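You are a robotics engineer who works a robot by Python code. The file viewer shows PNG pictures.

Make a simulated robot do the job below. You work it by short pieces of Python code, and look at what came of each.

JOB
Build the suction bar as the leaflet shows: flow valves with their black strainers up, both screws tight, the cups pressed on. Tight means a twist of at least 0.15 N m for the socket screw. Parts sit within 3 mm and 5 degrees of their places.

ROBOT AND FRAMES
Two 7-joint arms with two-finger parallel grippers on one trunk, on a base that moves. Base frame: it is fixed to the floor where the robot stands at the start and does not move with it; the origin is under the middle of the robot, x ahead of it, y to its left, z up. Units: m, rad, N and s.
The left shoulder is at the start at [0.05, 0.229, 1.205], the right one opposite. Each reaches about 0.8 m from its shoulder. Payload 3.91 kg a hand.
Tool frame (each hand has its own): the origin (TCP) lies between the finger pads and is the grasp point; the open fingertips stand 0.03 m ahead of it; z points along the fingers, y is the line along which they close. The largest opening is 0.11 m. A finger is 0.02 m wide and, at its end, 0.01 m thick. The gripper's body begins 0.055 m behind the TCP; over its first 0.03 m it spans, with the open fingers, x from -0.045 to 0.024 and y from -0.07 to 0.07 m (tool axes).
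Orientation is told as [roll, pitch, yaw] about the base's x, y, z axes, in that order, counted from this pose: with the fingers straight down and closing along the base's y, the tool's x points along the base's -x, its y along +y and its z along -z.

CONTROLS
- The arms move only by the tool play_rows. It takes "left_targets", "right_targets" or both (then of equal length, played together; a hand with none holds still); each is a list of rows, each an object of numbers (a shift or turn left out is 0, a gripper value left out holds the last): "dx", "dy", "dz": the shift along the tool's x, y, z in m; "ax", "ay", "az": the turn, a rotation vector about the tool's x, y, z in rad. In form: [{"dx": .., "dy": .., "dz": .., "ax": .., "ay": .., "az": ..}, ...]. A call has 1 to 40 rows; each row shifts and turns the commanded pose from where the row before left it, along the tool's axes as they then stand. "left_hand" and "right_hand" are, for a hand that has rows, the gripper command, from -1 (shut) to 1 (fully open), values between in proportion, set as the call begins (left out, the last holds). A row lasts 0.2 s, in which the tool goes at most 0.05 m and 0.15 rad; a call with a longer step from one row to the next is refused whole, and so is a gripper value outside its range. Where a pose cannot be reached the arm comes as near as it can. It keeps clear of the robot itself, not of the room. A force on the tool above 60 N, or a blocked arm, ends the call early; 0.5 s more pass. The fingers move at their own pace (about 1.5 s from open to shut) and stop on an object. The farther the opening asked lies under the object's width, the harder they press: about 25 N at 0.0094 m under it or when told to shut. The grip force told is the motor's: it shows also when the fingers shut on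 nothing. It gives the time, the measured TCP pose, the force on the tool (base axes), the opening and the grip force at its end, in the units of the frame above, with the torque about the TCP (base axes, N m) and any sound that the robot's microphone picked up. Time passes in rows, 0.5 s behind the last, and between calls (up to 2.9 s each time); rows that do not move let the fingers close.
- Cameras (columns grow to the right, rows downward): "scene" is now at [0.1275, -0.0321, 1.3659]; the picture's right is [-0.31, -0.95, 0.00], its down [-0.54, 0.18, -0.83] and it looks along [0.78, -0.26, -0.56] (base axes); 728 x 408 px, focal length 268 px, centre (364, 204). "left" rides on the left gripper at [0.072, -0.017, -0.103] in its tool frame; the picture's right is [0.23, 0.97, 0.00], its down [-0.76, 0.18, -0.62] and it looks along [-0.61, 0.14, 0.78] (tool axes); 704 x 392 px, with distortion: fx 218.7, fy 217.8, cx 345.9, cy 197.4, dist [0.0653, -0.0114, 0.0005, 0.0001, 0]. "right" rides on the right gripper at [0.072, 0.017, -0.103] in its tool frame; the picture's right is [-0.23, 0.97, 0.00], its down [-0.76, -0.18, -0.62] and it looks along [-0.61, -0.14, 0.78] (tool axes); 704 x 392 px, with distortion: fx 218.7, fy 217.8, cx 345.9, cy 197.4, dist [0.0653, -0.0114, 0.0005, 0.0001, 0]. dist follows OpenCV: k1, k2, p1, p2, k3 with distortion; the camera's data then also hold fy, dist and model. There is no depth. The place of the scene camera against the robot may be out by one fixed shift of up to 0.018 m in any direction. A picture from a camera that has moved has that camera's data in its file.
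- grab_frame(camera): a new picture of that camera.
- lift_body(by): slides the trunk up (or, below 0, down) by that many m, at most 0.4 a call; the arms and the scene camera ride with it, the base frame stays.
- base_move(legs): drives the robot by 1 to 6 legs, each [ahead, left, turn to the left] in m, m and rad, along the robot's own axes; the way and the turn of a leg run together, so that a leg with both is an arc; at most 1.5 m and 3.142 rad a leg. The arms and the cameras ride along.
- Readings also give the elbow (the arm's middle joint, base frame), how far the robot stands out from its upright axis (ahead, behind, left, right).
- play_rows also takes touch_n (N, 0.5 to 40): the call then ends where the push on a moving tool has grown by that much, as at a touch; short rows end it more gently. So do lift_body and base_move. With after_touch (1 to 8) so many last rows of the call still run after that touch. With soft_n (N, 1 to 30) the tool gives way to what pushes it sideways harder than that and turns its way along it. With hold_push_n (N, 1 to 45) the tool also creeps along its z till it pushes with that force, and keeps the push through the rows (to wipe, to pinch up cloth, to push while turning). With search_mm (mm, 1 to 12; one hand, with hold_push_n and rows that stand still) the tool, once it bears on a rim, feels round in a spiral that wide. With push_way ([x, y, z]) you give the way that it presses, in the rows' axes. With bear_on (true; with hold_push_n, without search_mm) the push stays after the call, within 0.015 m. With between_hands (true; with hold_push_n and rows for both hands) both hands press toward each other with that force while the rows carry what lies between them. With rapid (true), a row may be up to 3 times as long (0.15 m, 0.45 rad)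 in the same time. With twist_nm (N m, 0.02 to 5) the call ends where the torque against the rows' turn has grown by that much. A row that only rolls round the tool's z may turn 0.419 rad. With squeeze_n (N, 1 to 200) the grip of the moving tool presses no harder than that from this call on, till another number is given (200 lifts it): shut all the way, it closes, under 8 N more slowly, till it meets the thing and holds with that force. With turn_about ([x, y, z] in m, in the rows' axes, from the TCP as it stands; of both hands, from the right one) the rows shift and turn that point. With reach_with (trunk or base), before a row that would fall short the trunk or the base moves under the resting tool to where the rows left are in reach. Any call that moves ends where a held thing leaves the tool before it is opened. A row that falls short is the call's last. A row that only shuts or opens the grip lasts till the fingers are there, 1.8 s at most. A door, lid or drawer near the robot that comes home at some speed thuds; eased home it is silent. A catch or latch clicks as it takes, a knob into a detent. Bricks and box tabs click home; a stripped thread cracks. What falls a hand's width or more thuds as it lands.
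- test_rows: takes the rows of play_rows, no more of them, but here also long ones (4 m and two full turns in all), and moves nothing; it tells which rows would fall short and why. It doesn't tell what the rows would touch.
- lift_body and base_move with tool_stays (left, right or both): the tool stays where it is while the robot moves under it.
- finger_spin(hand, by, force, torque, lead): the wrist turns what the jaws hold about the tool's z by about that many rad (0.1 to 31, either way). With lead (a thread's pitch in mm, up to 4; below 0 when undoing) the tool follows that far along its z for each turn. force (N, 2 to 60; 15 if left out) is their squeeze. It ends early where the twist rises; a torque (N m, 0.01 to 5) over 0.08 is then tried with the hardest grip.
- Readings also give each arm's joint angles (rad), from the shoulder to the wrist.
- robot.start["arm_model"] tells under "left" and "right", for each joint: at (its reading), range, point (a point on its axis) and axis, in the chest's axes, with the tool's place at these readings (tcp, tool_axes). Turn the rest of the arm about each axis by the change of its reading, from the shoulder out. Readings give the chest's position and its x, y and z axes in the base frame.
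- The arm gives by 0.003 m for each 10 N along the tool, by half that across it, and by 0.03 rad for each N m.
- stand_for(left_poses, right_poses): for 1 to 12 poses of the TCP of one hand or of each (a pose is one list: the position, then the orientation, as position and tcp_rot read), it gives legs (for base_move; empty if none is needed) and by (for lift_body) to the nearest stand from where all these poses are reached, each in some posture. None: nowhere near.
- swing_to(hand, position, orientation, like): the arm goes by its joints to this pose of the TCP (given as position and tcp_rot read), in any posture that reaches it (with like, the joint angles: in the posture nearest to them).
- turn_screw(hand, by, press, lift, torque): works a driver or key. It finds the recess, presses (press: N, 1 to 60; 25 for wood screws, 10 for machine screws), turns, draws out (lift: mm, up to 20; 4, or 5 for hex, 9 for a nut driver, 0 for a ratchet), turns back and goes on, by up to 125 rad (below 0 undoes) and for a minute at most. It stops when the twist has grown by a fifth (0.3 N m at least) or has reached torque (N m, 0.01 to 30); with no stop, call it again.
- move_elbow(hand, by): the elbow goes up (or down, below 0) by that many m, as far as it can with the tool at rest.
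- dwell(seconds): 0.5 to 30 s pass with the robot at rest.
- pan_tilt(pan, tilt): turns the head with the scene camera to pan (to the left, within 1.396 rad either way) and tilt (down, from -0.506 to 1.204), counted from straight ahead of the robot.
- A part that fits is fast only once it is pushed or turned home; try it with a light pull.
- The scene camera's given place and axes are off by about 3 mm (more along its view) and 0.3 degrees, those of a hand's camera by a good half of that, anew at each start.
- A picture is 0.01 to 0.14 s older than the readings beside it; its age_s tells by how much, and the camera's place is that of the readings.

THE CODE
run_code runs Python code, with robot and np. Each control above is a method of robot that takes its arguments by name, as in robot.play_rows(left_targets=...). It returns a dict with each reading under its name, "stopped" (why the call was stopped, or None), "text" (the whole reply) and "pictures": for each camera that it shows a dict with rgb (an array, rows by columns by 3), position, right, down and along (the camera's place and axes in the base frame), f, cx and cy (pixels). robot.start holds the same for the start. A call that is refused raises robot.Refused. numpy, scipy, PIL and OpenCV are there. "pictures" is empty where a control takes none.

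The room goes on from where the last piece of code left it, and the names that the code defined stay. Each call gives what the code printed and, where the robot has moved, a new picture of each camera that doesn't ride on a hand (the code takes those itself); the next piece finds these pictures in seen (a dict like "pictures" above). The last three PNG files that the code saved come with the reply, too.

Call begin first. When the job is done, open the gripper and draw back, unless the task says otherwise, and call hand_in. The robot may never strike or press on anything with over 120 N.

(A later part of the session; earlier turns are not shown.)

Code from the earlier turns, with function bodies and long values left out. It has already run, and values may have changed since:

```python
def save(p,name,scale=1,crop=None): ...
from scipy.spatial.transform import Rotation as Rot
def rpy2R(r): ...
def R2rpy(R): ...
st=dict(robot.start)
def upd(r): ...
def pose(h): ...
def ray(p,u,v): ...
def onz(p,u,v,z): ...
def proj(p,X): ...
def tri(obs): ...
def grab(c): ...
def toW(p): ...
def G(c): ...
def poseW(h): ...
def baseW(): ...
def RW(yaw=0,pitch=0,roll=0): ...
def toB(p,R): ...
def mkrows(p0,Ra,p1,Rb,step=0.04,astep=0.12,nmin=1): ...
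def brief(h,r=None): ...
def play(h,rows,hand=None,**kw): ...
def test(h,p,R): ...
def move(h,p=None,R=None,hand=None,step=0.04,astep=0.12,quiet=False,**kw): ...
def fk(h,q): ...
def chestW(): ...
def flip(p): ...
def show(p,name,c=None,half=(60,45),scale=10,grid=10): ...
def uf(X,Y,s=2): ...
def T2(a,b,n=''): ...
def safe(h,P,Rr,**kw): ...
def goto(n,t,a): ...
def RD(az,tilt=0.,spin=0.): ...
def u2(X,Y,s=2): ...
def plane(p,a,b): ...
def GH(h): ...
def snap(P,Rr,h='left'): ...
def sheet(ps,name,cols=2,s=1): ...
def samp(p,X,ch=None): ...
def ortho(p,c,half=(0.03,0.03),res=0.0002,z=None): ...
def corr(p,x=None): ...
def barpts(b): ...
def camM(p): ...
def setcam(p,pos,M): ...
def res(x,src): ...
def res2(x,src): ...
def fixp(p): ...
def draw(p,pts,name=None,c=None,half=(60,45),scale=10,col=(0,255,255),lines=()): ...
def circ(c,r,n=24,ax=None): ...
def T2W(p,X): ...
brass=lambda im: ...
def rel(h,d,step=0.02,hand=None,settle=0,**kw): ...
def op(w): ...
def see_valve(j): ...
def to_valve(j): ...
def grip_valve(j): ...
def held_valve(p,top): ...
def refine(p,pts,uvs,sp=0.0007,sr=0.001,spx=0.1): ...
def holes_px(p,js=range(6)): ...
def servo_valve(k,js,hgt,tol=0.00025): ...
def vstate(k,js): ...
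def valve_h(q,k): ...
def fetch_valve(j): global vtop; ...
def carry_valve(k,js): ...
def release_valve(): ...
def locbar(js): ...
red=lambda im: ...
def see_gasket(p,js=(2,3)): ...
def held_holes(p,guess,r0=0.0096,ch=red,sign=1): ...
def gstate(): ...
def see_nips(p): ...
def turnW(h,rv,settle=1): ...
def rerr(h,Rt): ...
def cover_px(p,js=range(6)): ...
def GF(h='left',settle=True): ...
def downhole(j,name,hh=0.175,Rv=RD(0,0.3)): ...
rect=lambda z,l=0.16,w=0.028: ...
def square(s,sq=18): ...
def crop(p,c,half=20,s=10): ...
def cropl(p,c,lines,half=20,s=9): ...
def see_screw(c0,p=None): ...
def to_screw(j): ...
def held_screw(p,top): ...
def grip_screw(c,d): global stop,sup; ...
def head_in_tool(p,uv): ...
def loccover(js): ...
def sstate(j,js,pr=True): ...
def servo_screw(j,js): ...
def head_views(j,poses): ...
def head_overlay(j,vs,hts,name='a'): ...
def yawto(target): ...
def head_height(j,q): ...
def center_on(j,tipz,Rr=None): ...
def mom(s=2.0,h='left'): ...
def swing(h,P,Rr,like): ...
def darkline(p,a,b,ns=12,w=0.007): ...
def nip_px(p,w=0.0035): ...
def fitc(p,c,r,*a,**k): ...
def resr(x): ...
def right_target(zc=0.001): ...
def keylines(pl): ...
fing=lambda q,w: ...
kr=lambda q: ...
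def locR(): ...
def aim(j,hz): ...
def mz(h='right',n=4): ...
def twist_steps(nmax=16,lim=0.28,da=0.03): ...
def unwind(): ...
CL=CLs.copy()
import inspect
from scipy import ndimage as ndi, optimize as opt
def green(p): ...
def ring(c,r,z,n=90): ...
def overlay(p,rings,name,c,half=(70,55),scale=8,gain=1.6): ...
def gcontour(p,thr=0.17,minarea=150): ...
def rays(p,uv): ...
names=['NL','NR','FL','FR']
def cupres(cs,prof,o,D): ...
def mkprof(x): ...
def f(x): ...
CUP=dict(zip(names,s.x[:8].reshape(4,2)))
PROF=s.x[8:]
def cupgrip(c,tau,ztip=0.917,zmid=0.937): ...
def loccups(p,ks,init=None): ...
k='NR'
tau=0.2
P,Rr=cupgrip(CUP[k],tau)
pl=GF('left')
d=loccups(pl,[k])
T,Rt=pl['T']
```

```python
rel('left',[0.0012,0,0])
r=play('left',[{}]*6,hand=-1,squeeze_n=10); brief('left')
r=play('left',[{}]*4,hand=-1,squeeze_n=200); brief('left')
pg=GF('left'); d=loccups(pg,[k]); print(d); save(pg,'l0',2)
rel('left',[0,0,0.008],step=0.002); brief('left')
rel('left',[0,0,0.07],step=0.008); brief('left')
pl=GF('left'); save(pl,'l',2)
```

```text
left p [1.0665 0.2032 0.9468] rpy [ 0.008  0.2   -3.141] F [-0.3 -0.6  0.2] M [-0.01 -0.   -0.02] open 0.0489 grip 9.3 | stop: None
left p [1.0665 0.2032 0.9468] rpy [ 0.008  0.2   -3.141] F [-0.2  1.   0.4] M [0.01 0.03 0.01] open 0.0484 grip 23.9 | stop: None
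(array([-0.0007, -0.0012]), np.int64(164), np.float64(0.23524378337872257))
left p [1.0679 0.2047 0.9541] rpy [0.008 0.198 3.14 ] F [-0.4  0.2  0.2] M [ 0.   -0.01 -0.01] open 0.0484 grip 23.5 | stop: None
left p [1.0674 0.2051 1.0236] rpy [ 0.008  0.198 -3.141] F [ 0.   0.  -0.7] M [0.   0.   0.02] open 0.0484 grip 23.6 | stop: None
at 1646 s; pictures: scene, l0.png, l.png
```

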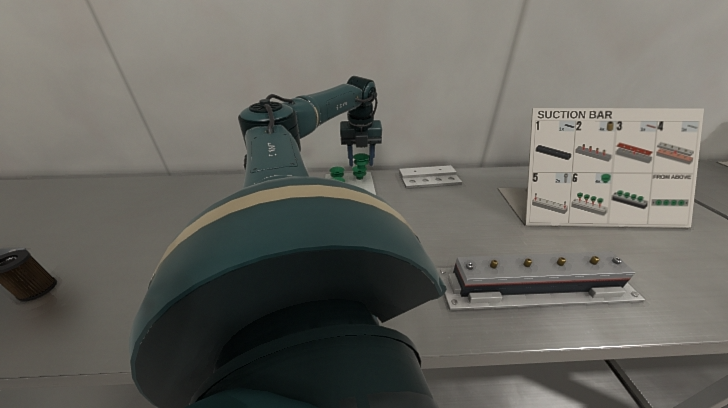

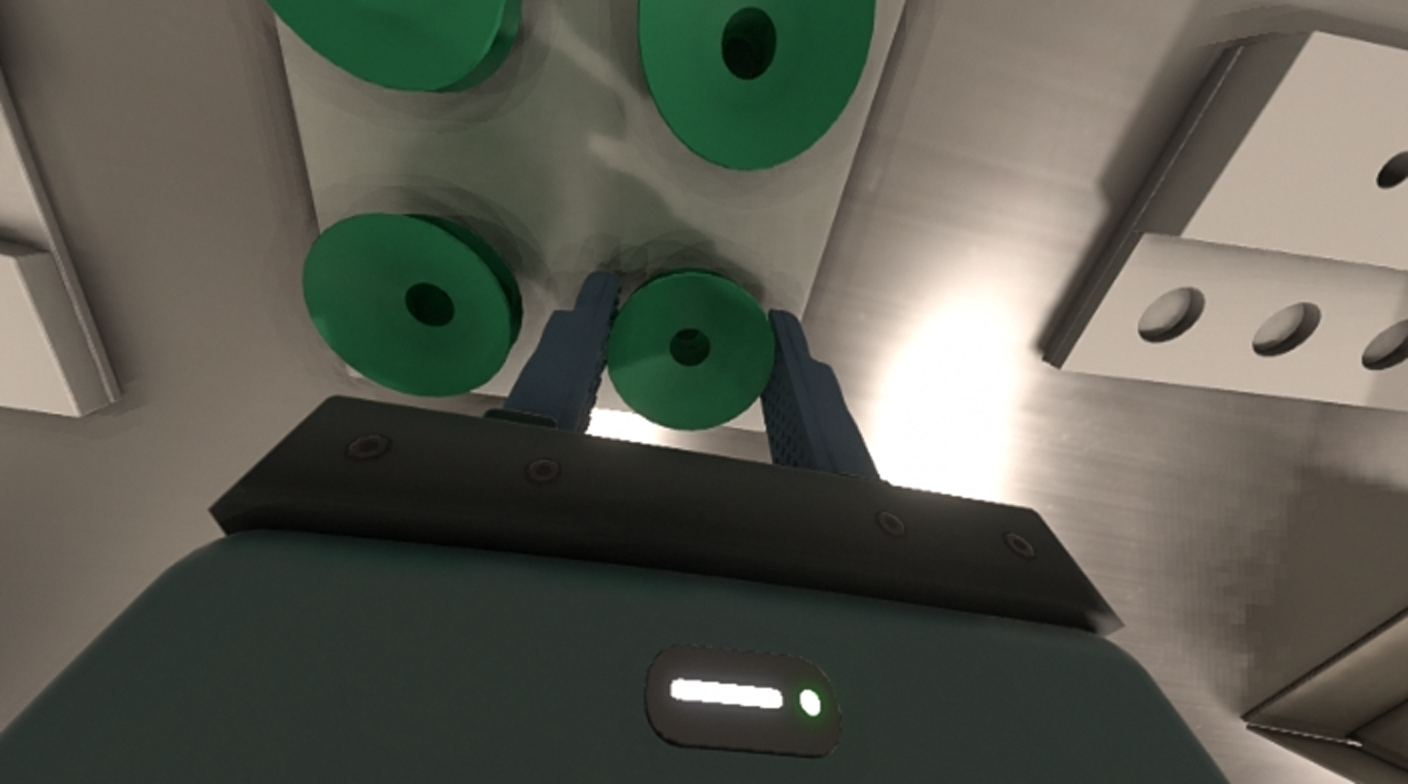

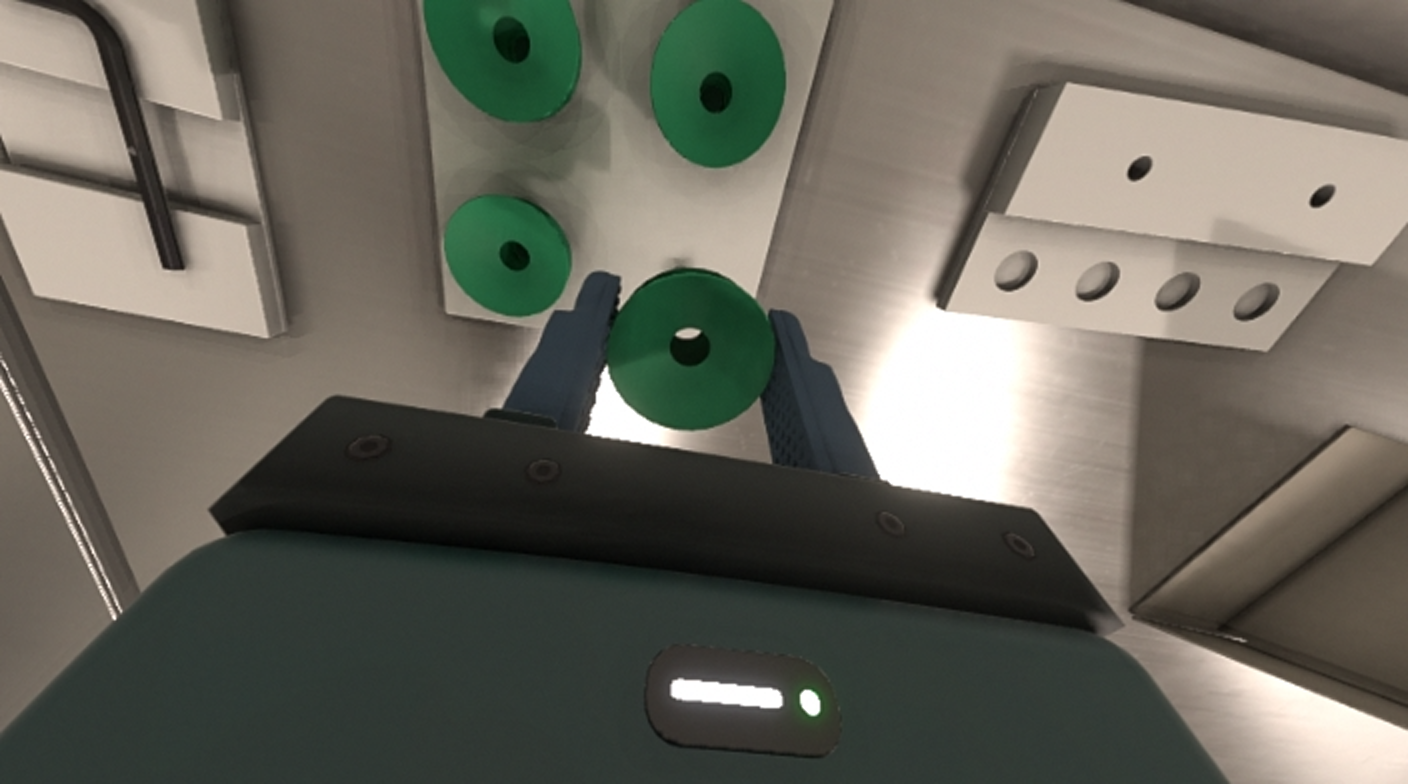

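```python
T,Rt=pg['T']
def held(pg,k):
    d=loccups(pg,[k])[0]; T,Rt=pg['T']
    return Rt.T@(np.r_[CUP[k]+d,PROF[1]]-T), Rt.T@np.array([0,0,1.])
LIP,AX=held(pg,k); print(LIP,AX)
safe('left',np.array([0.88,0.20,1.08]),RD(-0.6,tau),step=0.015,astep=0.06)
goto(0.05,0.27,-1.35)
goto(0.05,-0.08,-1.35)
brief('left'); print(np.round(st['left_joint angles'],2))
print(CL)
safe('left',np.array([0.683,-0.13,1.06]),RD(-np.pi/2,tau),step=0.012,astep=0.06)
print(np.round(st['left_joint angles'],2))
pl=GF('left'); save(pl,'l',2)
```

```text
[0.0011 0.0002 0.0027] [ 0.1987  0.0071 -0.98  ]
left p [0.881  0.1985 1.0793] rpy [-0.002  0.201  2.54 ] F [-0.   0.4  0.5] M [-0.05  0.02 -0.05] open 0.0484 grip 24.0 | stop: None
base [ 0.049   0.2727 -1.354 ] None 1651.8
base [ 0.0502 -0.0791 -1.354 ] None 1654.2
left p [ 0.6877 -0.1495  1.0815] rpy [0.    0.202 2.542] F [-0.3  0.4  0.4] M [0.02 0.02 0.01] open 0.0484 grip 23.8 | stop: None
[ 1.44  2.16 -1.27  1.92 -1.54  1.55  0.52]
[[ 0.6845  0.0134  0.9611]
 [ 0.6841 -0.0326  0.9756]
 [ 0.6835 -0.0986  0.9756]
 [ 0.6829 -0.1646  0.9756]
 [ 0.6823 -0.2306  0.9756]
 [ 0.6818 -0.2766  0.9611]]
left p [ 0.6835 -0.1318  1.0575] rpy [0.001 0.198 1.573] F [ 0.6  0.8 -0.8] M [ 0.01  0.01 -0.01] open 0.0484 grip 23.8 | stop: None
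[ 1.55  2.2  -1.4   1.83 -1.41  1.55 -0.58]
at 1659 s; pictures: scene, l.png
```

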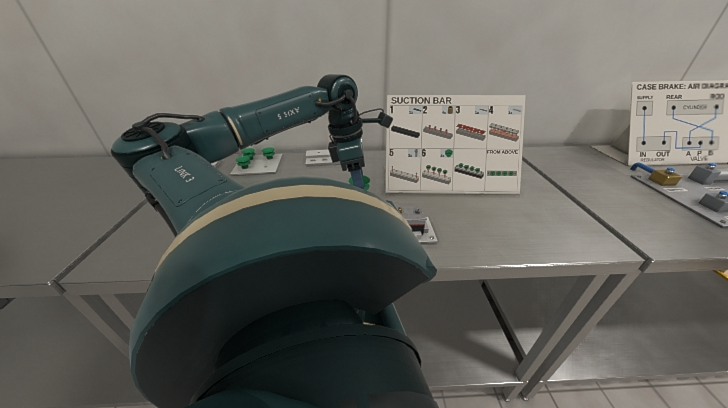

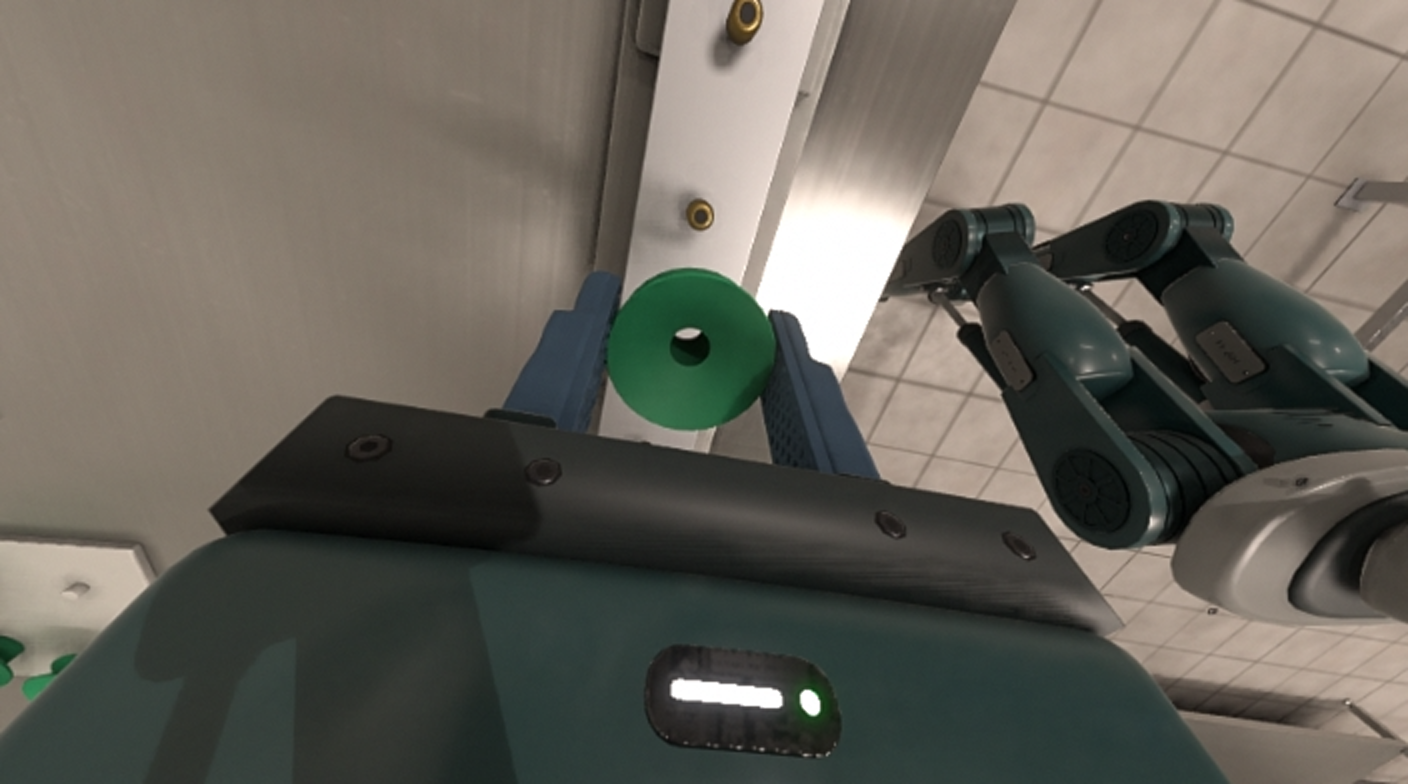

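```python
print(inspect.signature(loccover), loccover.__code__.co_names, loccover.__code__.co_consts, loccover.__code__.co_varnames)
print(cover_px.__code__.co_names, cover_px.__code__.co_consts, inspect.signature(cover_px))
rel('left',[0,-0.03,-0.015],step=0.008)
pl=GF('left')
draw(pl,np.vstack([circ(CL[4],0.003),circ(CL[3],0.003),circ(CL[5]+[0,0,0.008],0.005)]),'o1',c=(360,70),half=(70,70),scale=7)
print(loccover([4]))
```

```text
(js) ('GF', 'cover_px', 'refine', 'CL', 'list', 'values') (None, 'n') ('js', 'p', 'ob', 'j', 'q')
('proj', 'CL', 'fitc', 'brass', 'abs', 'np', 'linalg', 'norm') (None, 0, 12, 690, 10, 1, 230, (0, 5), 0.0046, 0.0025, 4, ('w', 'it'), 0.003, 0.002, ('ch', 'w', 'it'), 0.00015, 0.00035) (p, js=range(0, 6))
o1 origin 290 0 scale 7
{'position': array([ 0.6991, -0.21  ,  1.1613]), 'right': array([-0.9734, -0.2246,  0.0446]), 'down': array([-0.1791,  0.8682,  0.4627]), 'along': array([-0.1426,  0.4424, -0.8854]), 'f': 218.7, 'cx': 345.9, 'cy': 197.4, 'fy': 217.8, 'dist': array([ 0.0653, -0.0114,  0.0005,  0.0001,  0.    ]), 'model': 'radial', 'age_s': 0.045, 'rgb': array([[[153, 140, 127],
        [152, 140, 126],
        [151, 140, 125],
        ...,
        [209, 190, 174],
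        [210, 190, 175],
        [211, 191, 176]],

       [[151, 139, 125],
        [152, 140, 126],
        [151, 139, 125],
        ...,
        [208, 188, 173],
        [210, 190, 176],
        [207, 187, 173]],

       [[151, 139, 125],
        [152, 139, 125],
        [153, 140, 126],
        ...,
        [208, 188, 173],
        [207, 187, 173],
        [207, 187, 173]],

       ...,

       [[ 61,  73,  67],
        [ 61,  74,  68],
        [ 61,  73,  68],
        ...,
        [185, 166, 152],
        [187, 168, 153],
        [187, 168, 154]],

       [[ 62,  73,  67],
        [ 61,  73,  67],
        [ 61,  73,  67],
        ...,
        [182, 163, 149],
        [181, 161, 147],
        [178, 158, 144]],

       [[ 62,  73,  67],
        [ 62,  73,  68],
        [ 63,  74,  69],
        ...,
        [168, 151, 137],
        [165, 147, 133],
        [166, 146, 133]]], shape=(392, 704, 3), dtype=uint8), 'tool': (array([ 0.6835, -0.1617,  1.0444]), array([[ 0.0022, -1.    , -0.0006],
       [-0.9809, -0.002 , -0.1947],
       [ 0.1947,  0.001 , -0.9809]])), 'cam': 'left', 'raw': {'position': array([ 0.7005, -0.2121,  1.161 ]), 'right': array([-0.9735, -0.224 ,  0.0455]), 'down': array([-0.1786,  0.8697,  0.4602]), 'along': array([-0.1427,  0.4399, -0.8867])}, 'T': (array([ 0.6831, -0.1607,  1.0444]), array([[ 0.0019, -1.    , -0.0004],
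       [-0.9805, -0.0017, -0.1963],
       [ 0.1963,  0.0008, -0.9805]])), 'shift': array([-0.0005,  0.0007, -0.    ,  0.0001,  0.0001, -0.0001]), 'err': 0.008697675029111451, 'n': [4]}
at 1661 s; pictures: scene, o1.png
```

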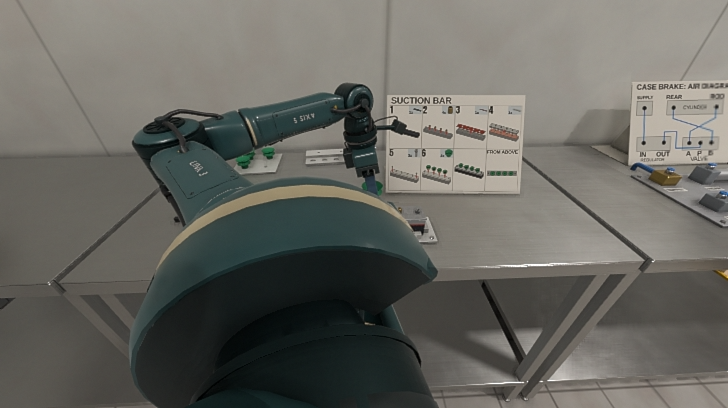

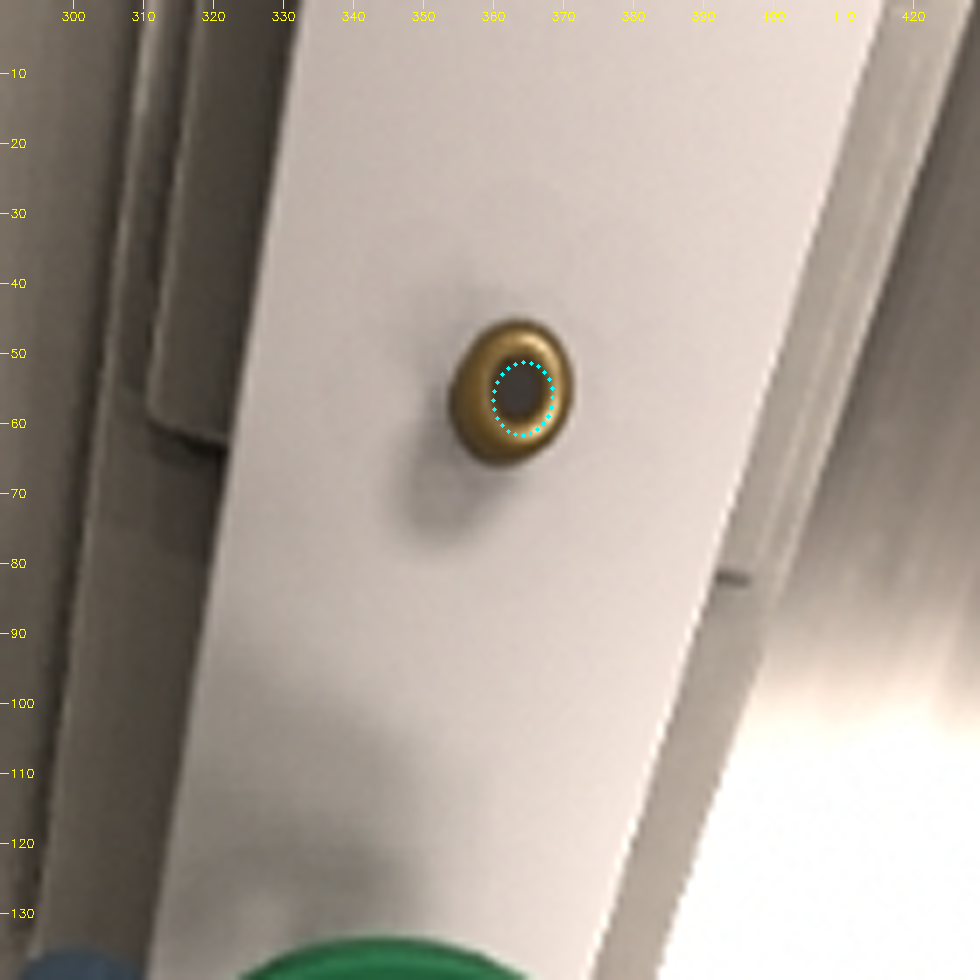

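```python
sh=[]
for dt in (0,-0.012,-0.012,-0.010):
    if dt: rel('left',[0,dt,0],step=0.006)
    q=loccover([4]); sh.append(q['shift'][:3]); print(q['n'],q['shift'][:3])
sh=np.mean(sh,0); print(sh)
OFF=-sh*[1,1,0]
def align(AX,R0):
    a=R0@AX; v=np.cross(a,[0,0,1.]); return Rot.from_rotvec(v).as_matrix()@R0
from scipy.spatial.transform import Rotation as Rot
RP=align(AX,RD(-np.pi/2,tau))
BOT=LIP-0.040*AX
def tcp_for(j,zbot): return np.r_[CL[j][:2]+OFF[:2],zbot]-RP@BOT
safe('left',tcp_for(4,0.995),RP,step=0.008)
safe('left',tcp_for(4,0.981),RP,step=0.003)
pl=GF('left'); save(pl,'l',2)
print(T2W(pl,BOT),CL[4]+OFF)
```

```text
[4] [-0.0005  0.0007 -0.    ]
[4] [ 0.0001  0.0009 -0.    ]
[4] [-0.0001  0.0001  0.    ]
[4] [ 0.0005  0.0006 -0.    ]
[ 0.      0.0006 -0.    ]
left p [ 0.6811 -0.2292  1.0362] rpy [0.008 0.195 1.573] F [-0.4  0.8  0.1] M [ 0.02  0.02 -0.01] open 0.0484 grip 23.6 | stop: None
left p [ 0.6842 -0.2289  1.0234] rpy [0.009 0.204 1.576] F [ 1.1 -0.1 -0.2] M [0.04 0.01 0.  ] open 0.0484 grip 23.6 | stop: None
[[ 0.6833 -0.2314  0.9812]] [ 0.6823 -0.2311  0.9756]
at 1668 s; pictures: scene, l.png
```

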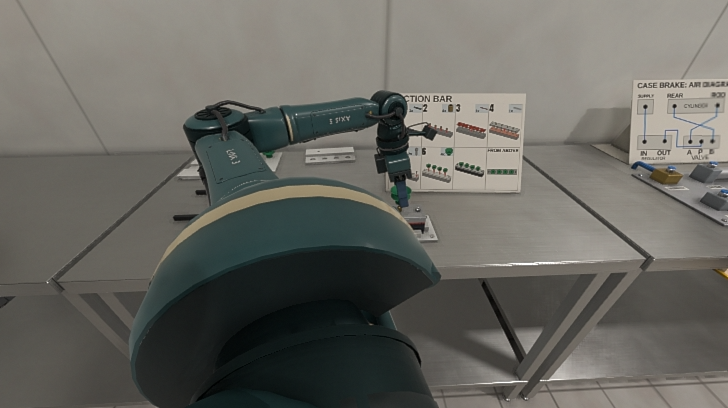

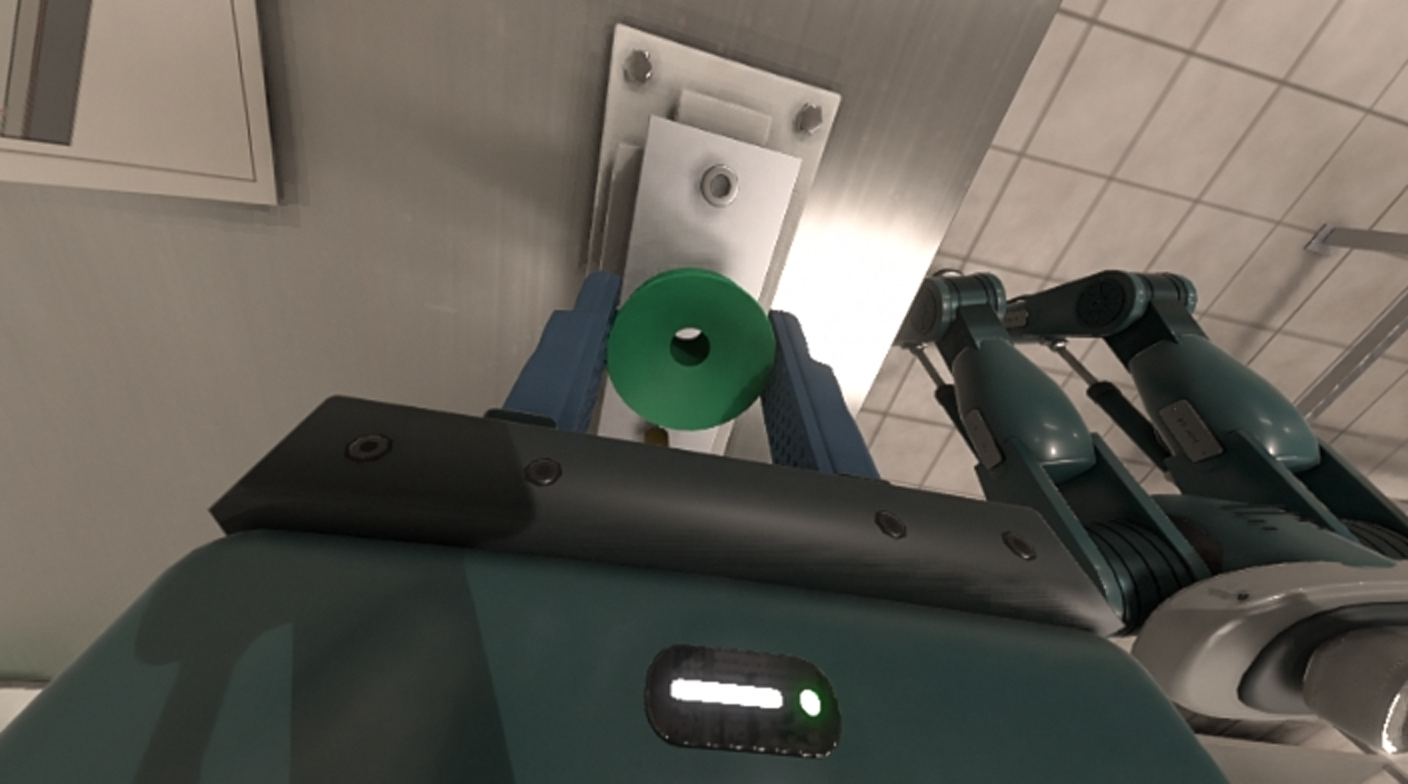

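```python
X=onz(pl,(719.5-0.5)/2,(185-0.5)/2,0.969); print(X, CL[5], 'bot rel. to nipple by screw', T2W(pl,BOT)[0][:2]-(X[:2]+CL[4][:2]-CL[5][:2]))
def botW():
    P,Rr=poseW('left'); return P+Rr@BOT
rel('left',[0,0,-0.012],step=0.001,touch_n=4); brief('left'); print(botW())
pl=GF('left'); save(pl,'l',2)
```

```text
[ 0.681 -0.277  0.969] [ 0.6818 -0.2766  0.9611] bot rel. to nipple by screw [ 0.0019 -0.0004]
left p [ 0.6836 -0.2299  1.0117] rpy [0.009 0.204 1.576] F [-0.   1.2  1.2] M [0.01 0.01 0.01] open 0.0484 grip 23.3 | stop: None
[ 0.6834 -0.2316  0.9693]
at 1672 s; pictures: scene, l.png
```

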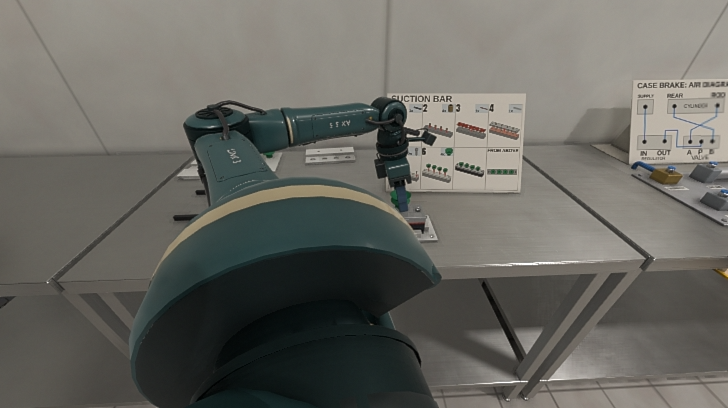

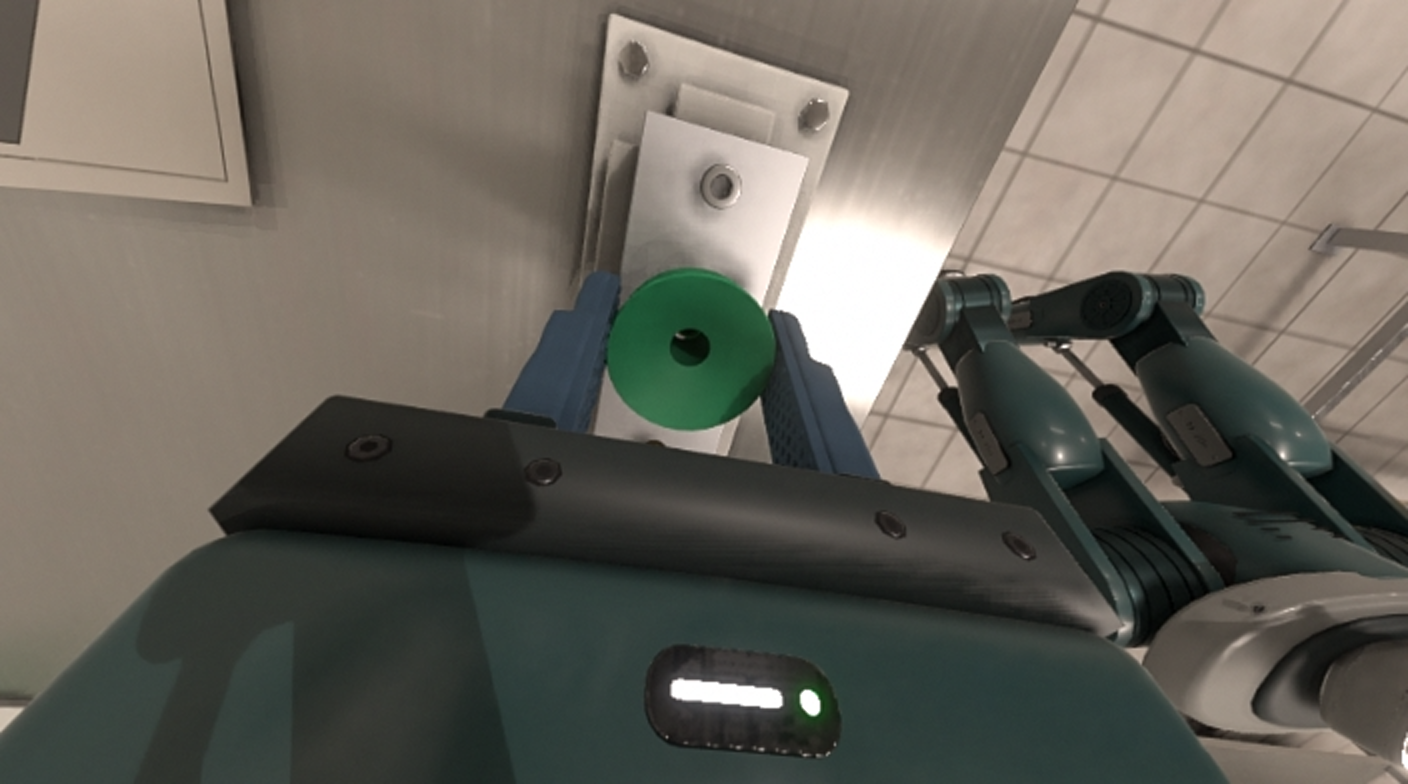

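```python
X=onz(pl,(720.5-0.5)/2,(186-0.5)/2,0.969); print('bot rel. to nipple by screw', T2W(pl,BOT)[0][:2]-(X[:2]+CL[4][:2]-CL[5][:2]))
import re
def Fw():
    f=np.array(st['left_ft_force']); c,s=np.cos(0.366),np.sin(0.366)
    return np.array([c*f[0]-s*f[1],s*f[0]+c*f[1],f[2]])
rel('left',[-0.001,0,0])
for i in range(8):
    r=rel('left',[0,0,-0.0015],step=0.00075,settle=2)
    F=Fw(); print(i,botW(),np.round(F,1),st['stopped'],[l for l in st['text'].split('\n') if 'sound' in l.lower() or 'heard' in l.lower()])
    if F[2]>9: break
pl=GF('left'); save(pl,'l',2)
print(st['text'])
```

```text
bot rel. to nipple by screw [ 0.0009 -0.0005]
0 [ 0.6828 -0.2307  0.9667] [-1.   1.  -0.2] None []
1 [ 0.6832 -0.2306  0.9659] [-0.2 -0.3  0.1] None []
2 [ 0.6815 -0.2314  0.9647] [ 0.5 -0.1 -0.8] None []
3 [ 0.6822 -0.2315  0.963 ] [ 0.6 -0.3 -1.1] None []
4 [ 0.6836 -0.2314  0.9613] [ 0.2  0.5 -1. ] None []
5 [ 0.6833 -0.2304  0.9596] [ 0.3 -0.3  0. ] None []
6 [ 0.6827 -0.2307  0.9592] [-0.  -0.4 -0.6] None []
7 [ 0.6824 -0.2311  0.9578] [ 0.2  0.2 -0.1] None []
clock: 1679.8
left_position: [0.5554, -0.4585, 1.0002]
left_tcp_rot: [0.009, 0.204, 1.21]
left_ft_force: [0.7, 0.1, -0.4]
left_mean force: [-0.09, 0.0, -0.22]
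left_moment: [-0.02, 0.01, 0.02]
left_opening: 0.0484
left_gripper_force: 23.8
left_joint angles: [1.442, 1.95, -1.501, 1.772, -1.445, 1.328, -0.407]
left_elbow: [0.5434, -0.1234, 1.2038]
right_position: [-0.3213, -0.3122, 1.1105]
right_tcp_rot: [0.004, 0.005, -2.222]
right_ft_force: [0.2, 0.8, 0.9]
right_mean force: [-0.33, -0.08, -0.51]
right_moment: [0.02, -0.01, 0.0]
right_opening: 0.0305
right_gripper_force: 0.2
right_joint angles: [1.361, 1.426, -0.859, 2.409, -1.197, 1.922, -1.599]
right_elbow: [-0.5269, -0.1227, 1.1906]
trunk travel left (down, up): [-0.411, 0.092]
robot x, y, heading: [0.015, -0.0883, -1.714]
stands out: [0.361, 0.295, 0.652, 0.599]
chest position: [0.0175, -0.0897, 1.1886]
chest axes: [[-0.1482, -0.989, 0.0], [0.989, -0.1482, 0.0], [0.0, 0.0, 1.0]]
head pan, tilt: [1.3, 0.6]
at 1680 s; pictures: scene, l.png
```

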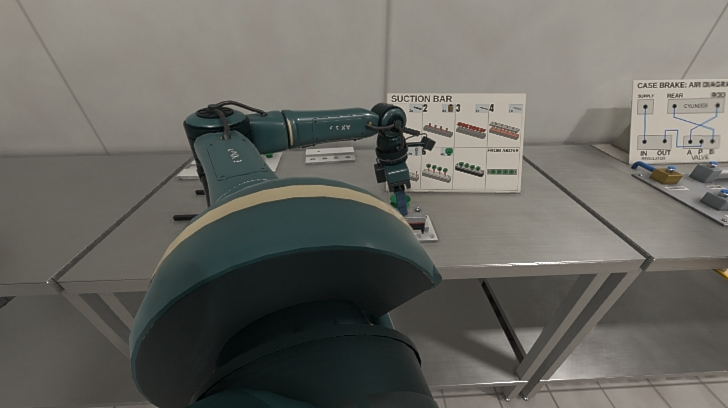

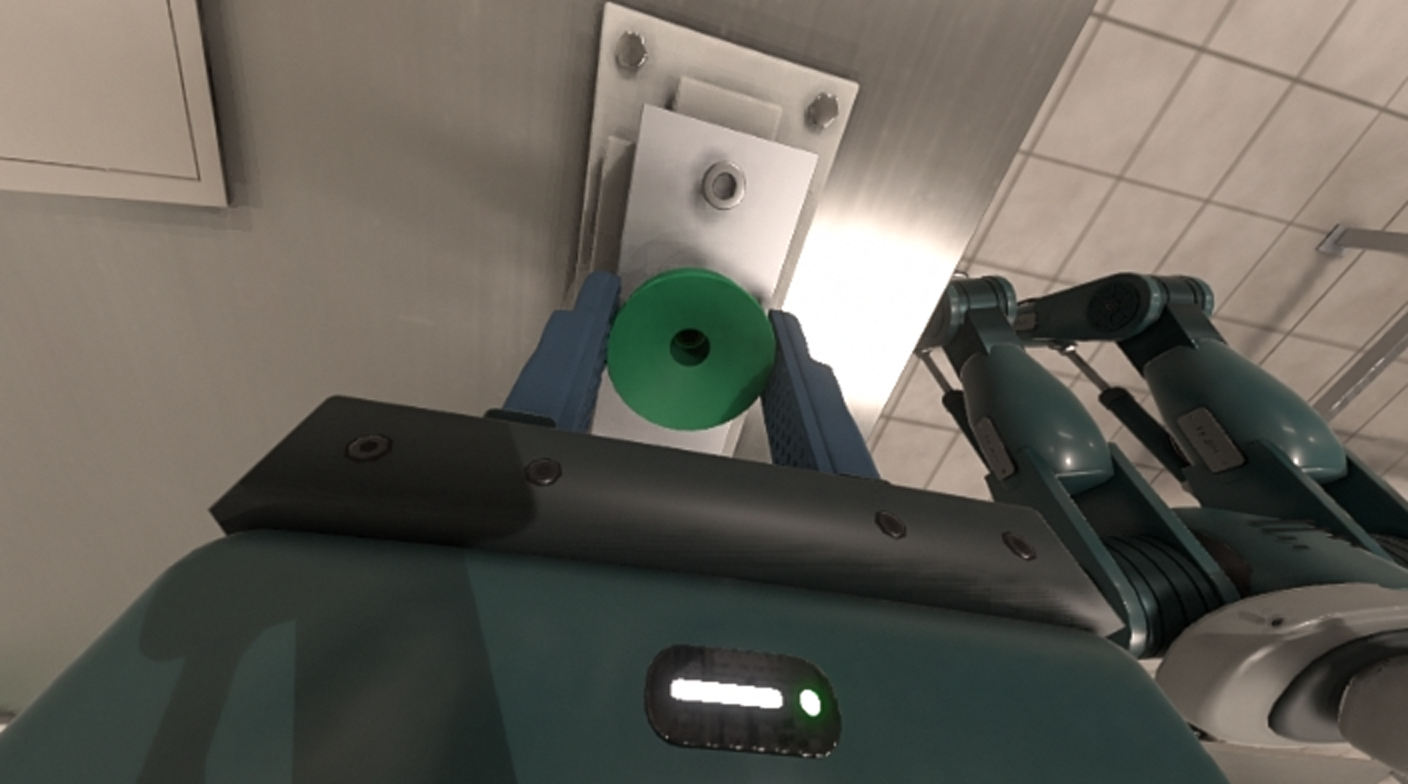

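```python
def lipW():
    P,Rr=poseW('left'); return P+Rr@LIP
def Fm():
    f=np.array(st['left_mean force']); c,s=np.cos(0.366),np.sin(0.366)
    return np.array([c*f[0]-s*f[1],s*f[0]+c*f[1],f[2]])
def extra():
    return [l for l in st['text'].split('\n') if not l.startswith(('left','right','clock','trunk','robot x','stands','chest','head'))]
for i in range(6):
    r=rel('left',[0,0,-0.001],step=0.001,settle=3)
    F=Fm(); print(i,lipW(),np.round(F,1),st['stopped'],extra())
    if F[2]>9: break
pl=GF('left'); save(pl,'l',2)
```

```text
0 [ 0.6821 -0.2307  0.9975] [-0.1 -0.1  0.3] None []
1 [ 0.6818 -0.2309  0.9963] [-0.9  0.6  4.1] None ['heard: snap']
2 [ 0.6818 -0.2309  0.9964] [-0.3  0.7  6.5] None []
3 [ 0.6819 -0.231   0.9964] [0.1 0.4 8.4] None []
4 [ 0.6819 -0.231   0.9964] [0.1 1.5 9.9] None []
at 1685 s; pictures: scene, l.png
```

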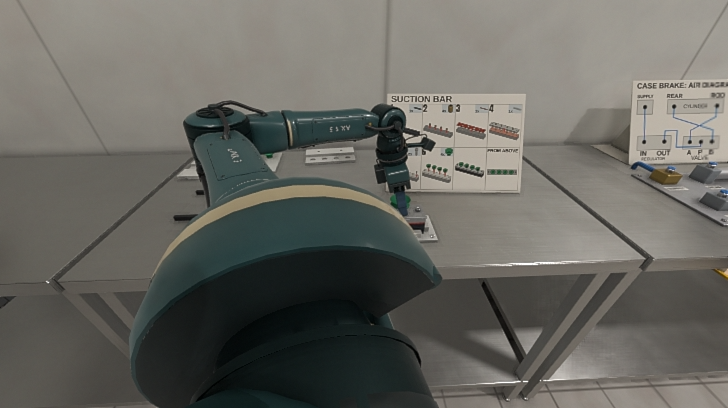

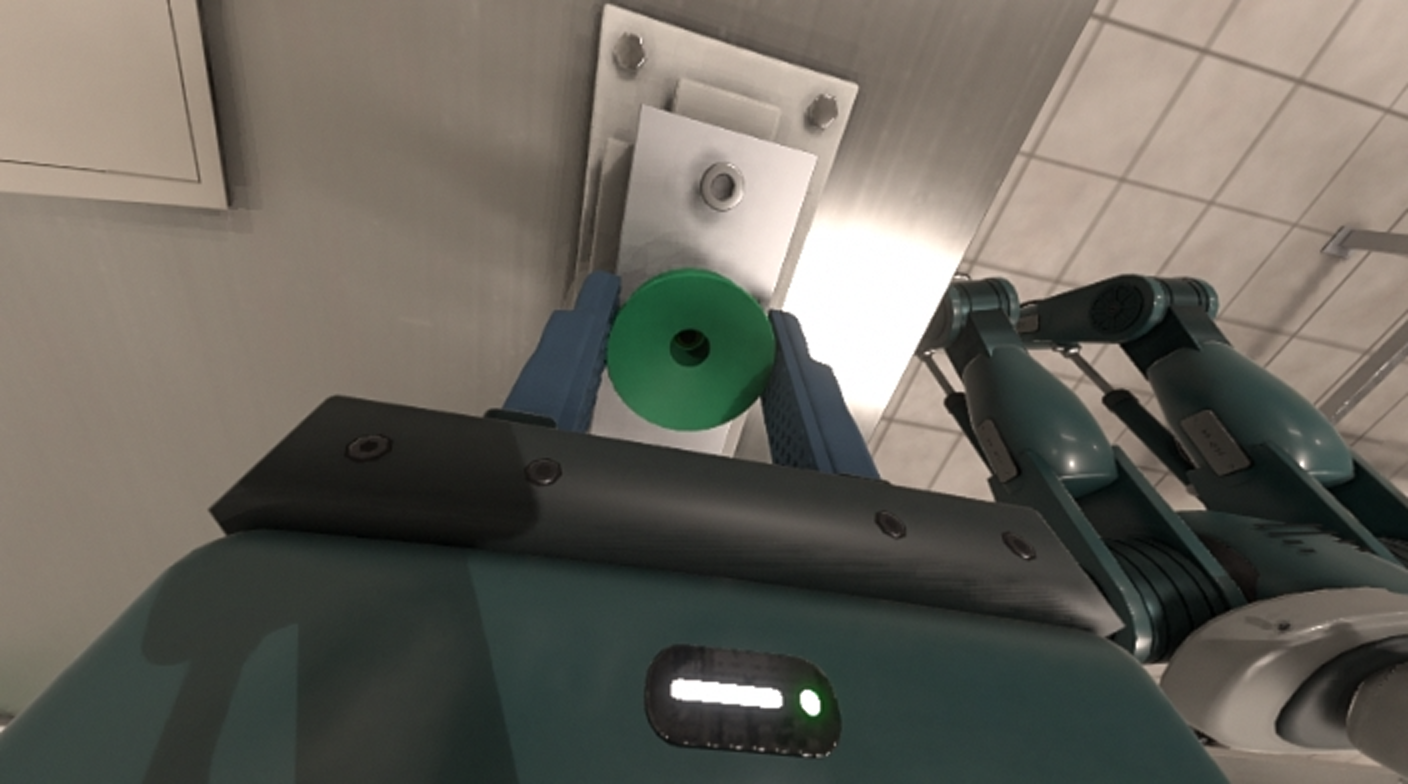

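```python
for i in range(8):
    r=rel('left',[0,0,0.001],step=0.001,settle=3)
    F=Fm(); print(i,lipW(),np.round(F,1),st['stopped'],extra())
    if F[2]<-2.5: break
```

```text
0 [ 0.6819 -0.231   0.9964] [0.4 0.8 8.3] None []
1 [ 0.6819 -0.231   0.9964] [-2.  -1.   5.5] None []
2 [ 0.6819 -0.231   0.9964] [-0.4  0.4  4. ] None []
3 [ 0.6819 -0.231   0.9964] [0.1 0.3 2.1] None []
4 [ 0.6819 -0.231   0.9964] [-0.3 -0.  -0.3] None []
5 [ 0.6819 -0.231   0.9964] [-0.6 -2.3 -2.4] None []
6 [ 0.6819 -0.231   0.9963] [-1.4 -0.8 -4.9] None []
at 1691 s; pictures: scene
```

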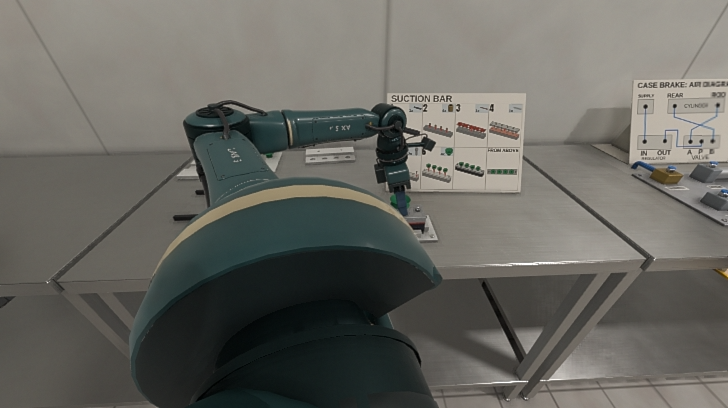

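```python
rel('left',[0,0,-0.0025],step=0.001,settle=3); print(Fm())
play('left',[{}]*5,hand=op(0.064)); brief('left')
rel('left',[0,0,0.06],step=0.008)
rel('left',[0,0.07,0.0],step=0.02)
pl=GF('left'); save(pl,'l',2)
```

```text
[-1.0062  0.9209 -0.84  ]
left p [ 0.6821 -0.2294  0.9988] rpy [0.007 0.203 1.571] F [ 0.5  0.7 -0.2] M [ 0.02 -0.02  0.  ] open 0.0648 grip 0.1 | stop: None
at 1698 s; pictures: scene, l.png
```

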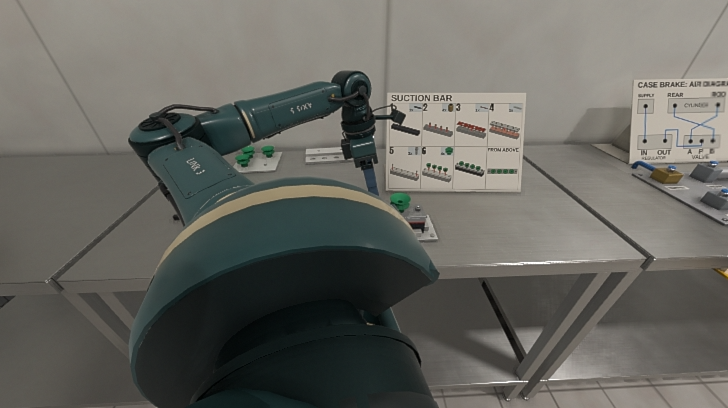

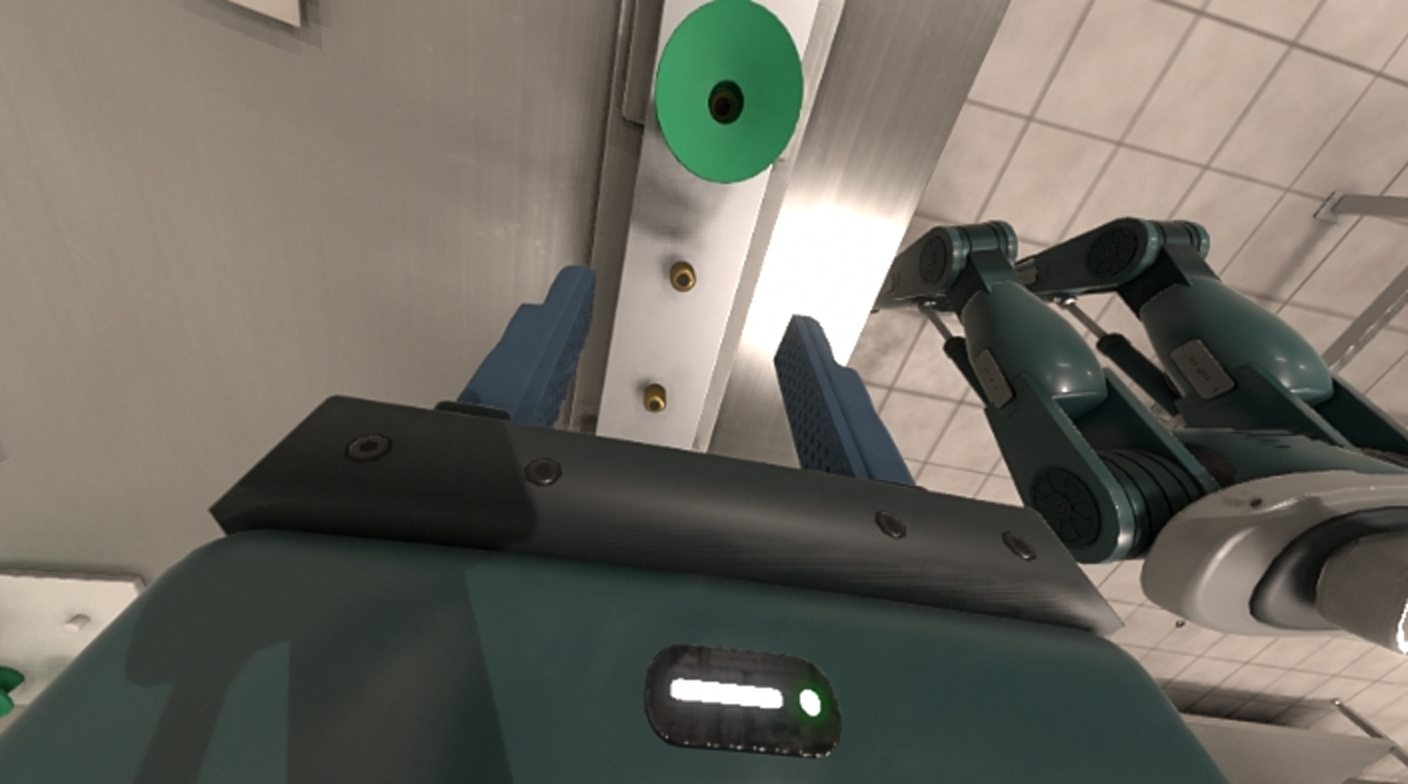

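```python
def to_tray(k,tau,bt):
    b=baseW()
    safe('left',np.array([0.69,b[1]-0.07,1.08]),RD(-0.6,tau),step=0.03,quiet=True)
    goto(0.05,bt,-1.35); goto(0.22,bt,-1.35); goto(0.243,bt,-1.35)
    P,Rr=cupgrip(CUP[k],tau)
    safe('left',P+[-0.02,0,0.09],Rr,step=0.03,hand=op(0.060),quiet=True)
    safe('left',P+[0,0,0.035],Rr,step=0.012,quiet=True)
    pl=GF('left'); d=loccups(pl,[k]); print('seen offset',d); print(np.round(st['left_joint angles'],2))
    return P,Rr,pl,d
k='NL'; tau=0.2
P,Rr,pl,d=to_tray(k,tau,0.30)
save(pl,'l',2)
```

```text
base [ 0.0544  0.2994 -1.355 ] None 1702.8
base [ 0.2189  0.298  -1.348 ] None 1704.9
base [ 0.243   0.3006 -1.351 ] None 1706.1
seen offset (array([-0.    , -0.0005]), np.int64(186), np.float64(0.08557982499712326))
[ 1.31  1.81 -1.51  1.03 -1.54  1.28  0.59]
at 1710 s; pictures: scene, l.png
```

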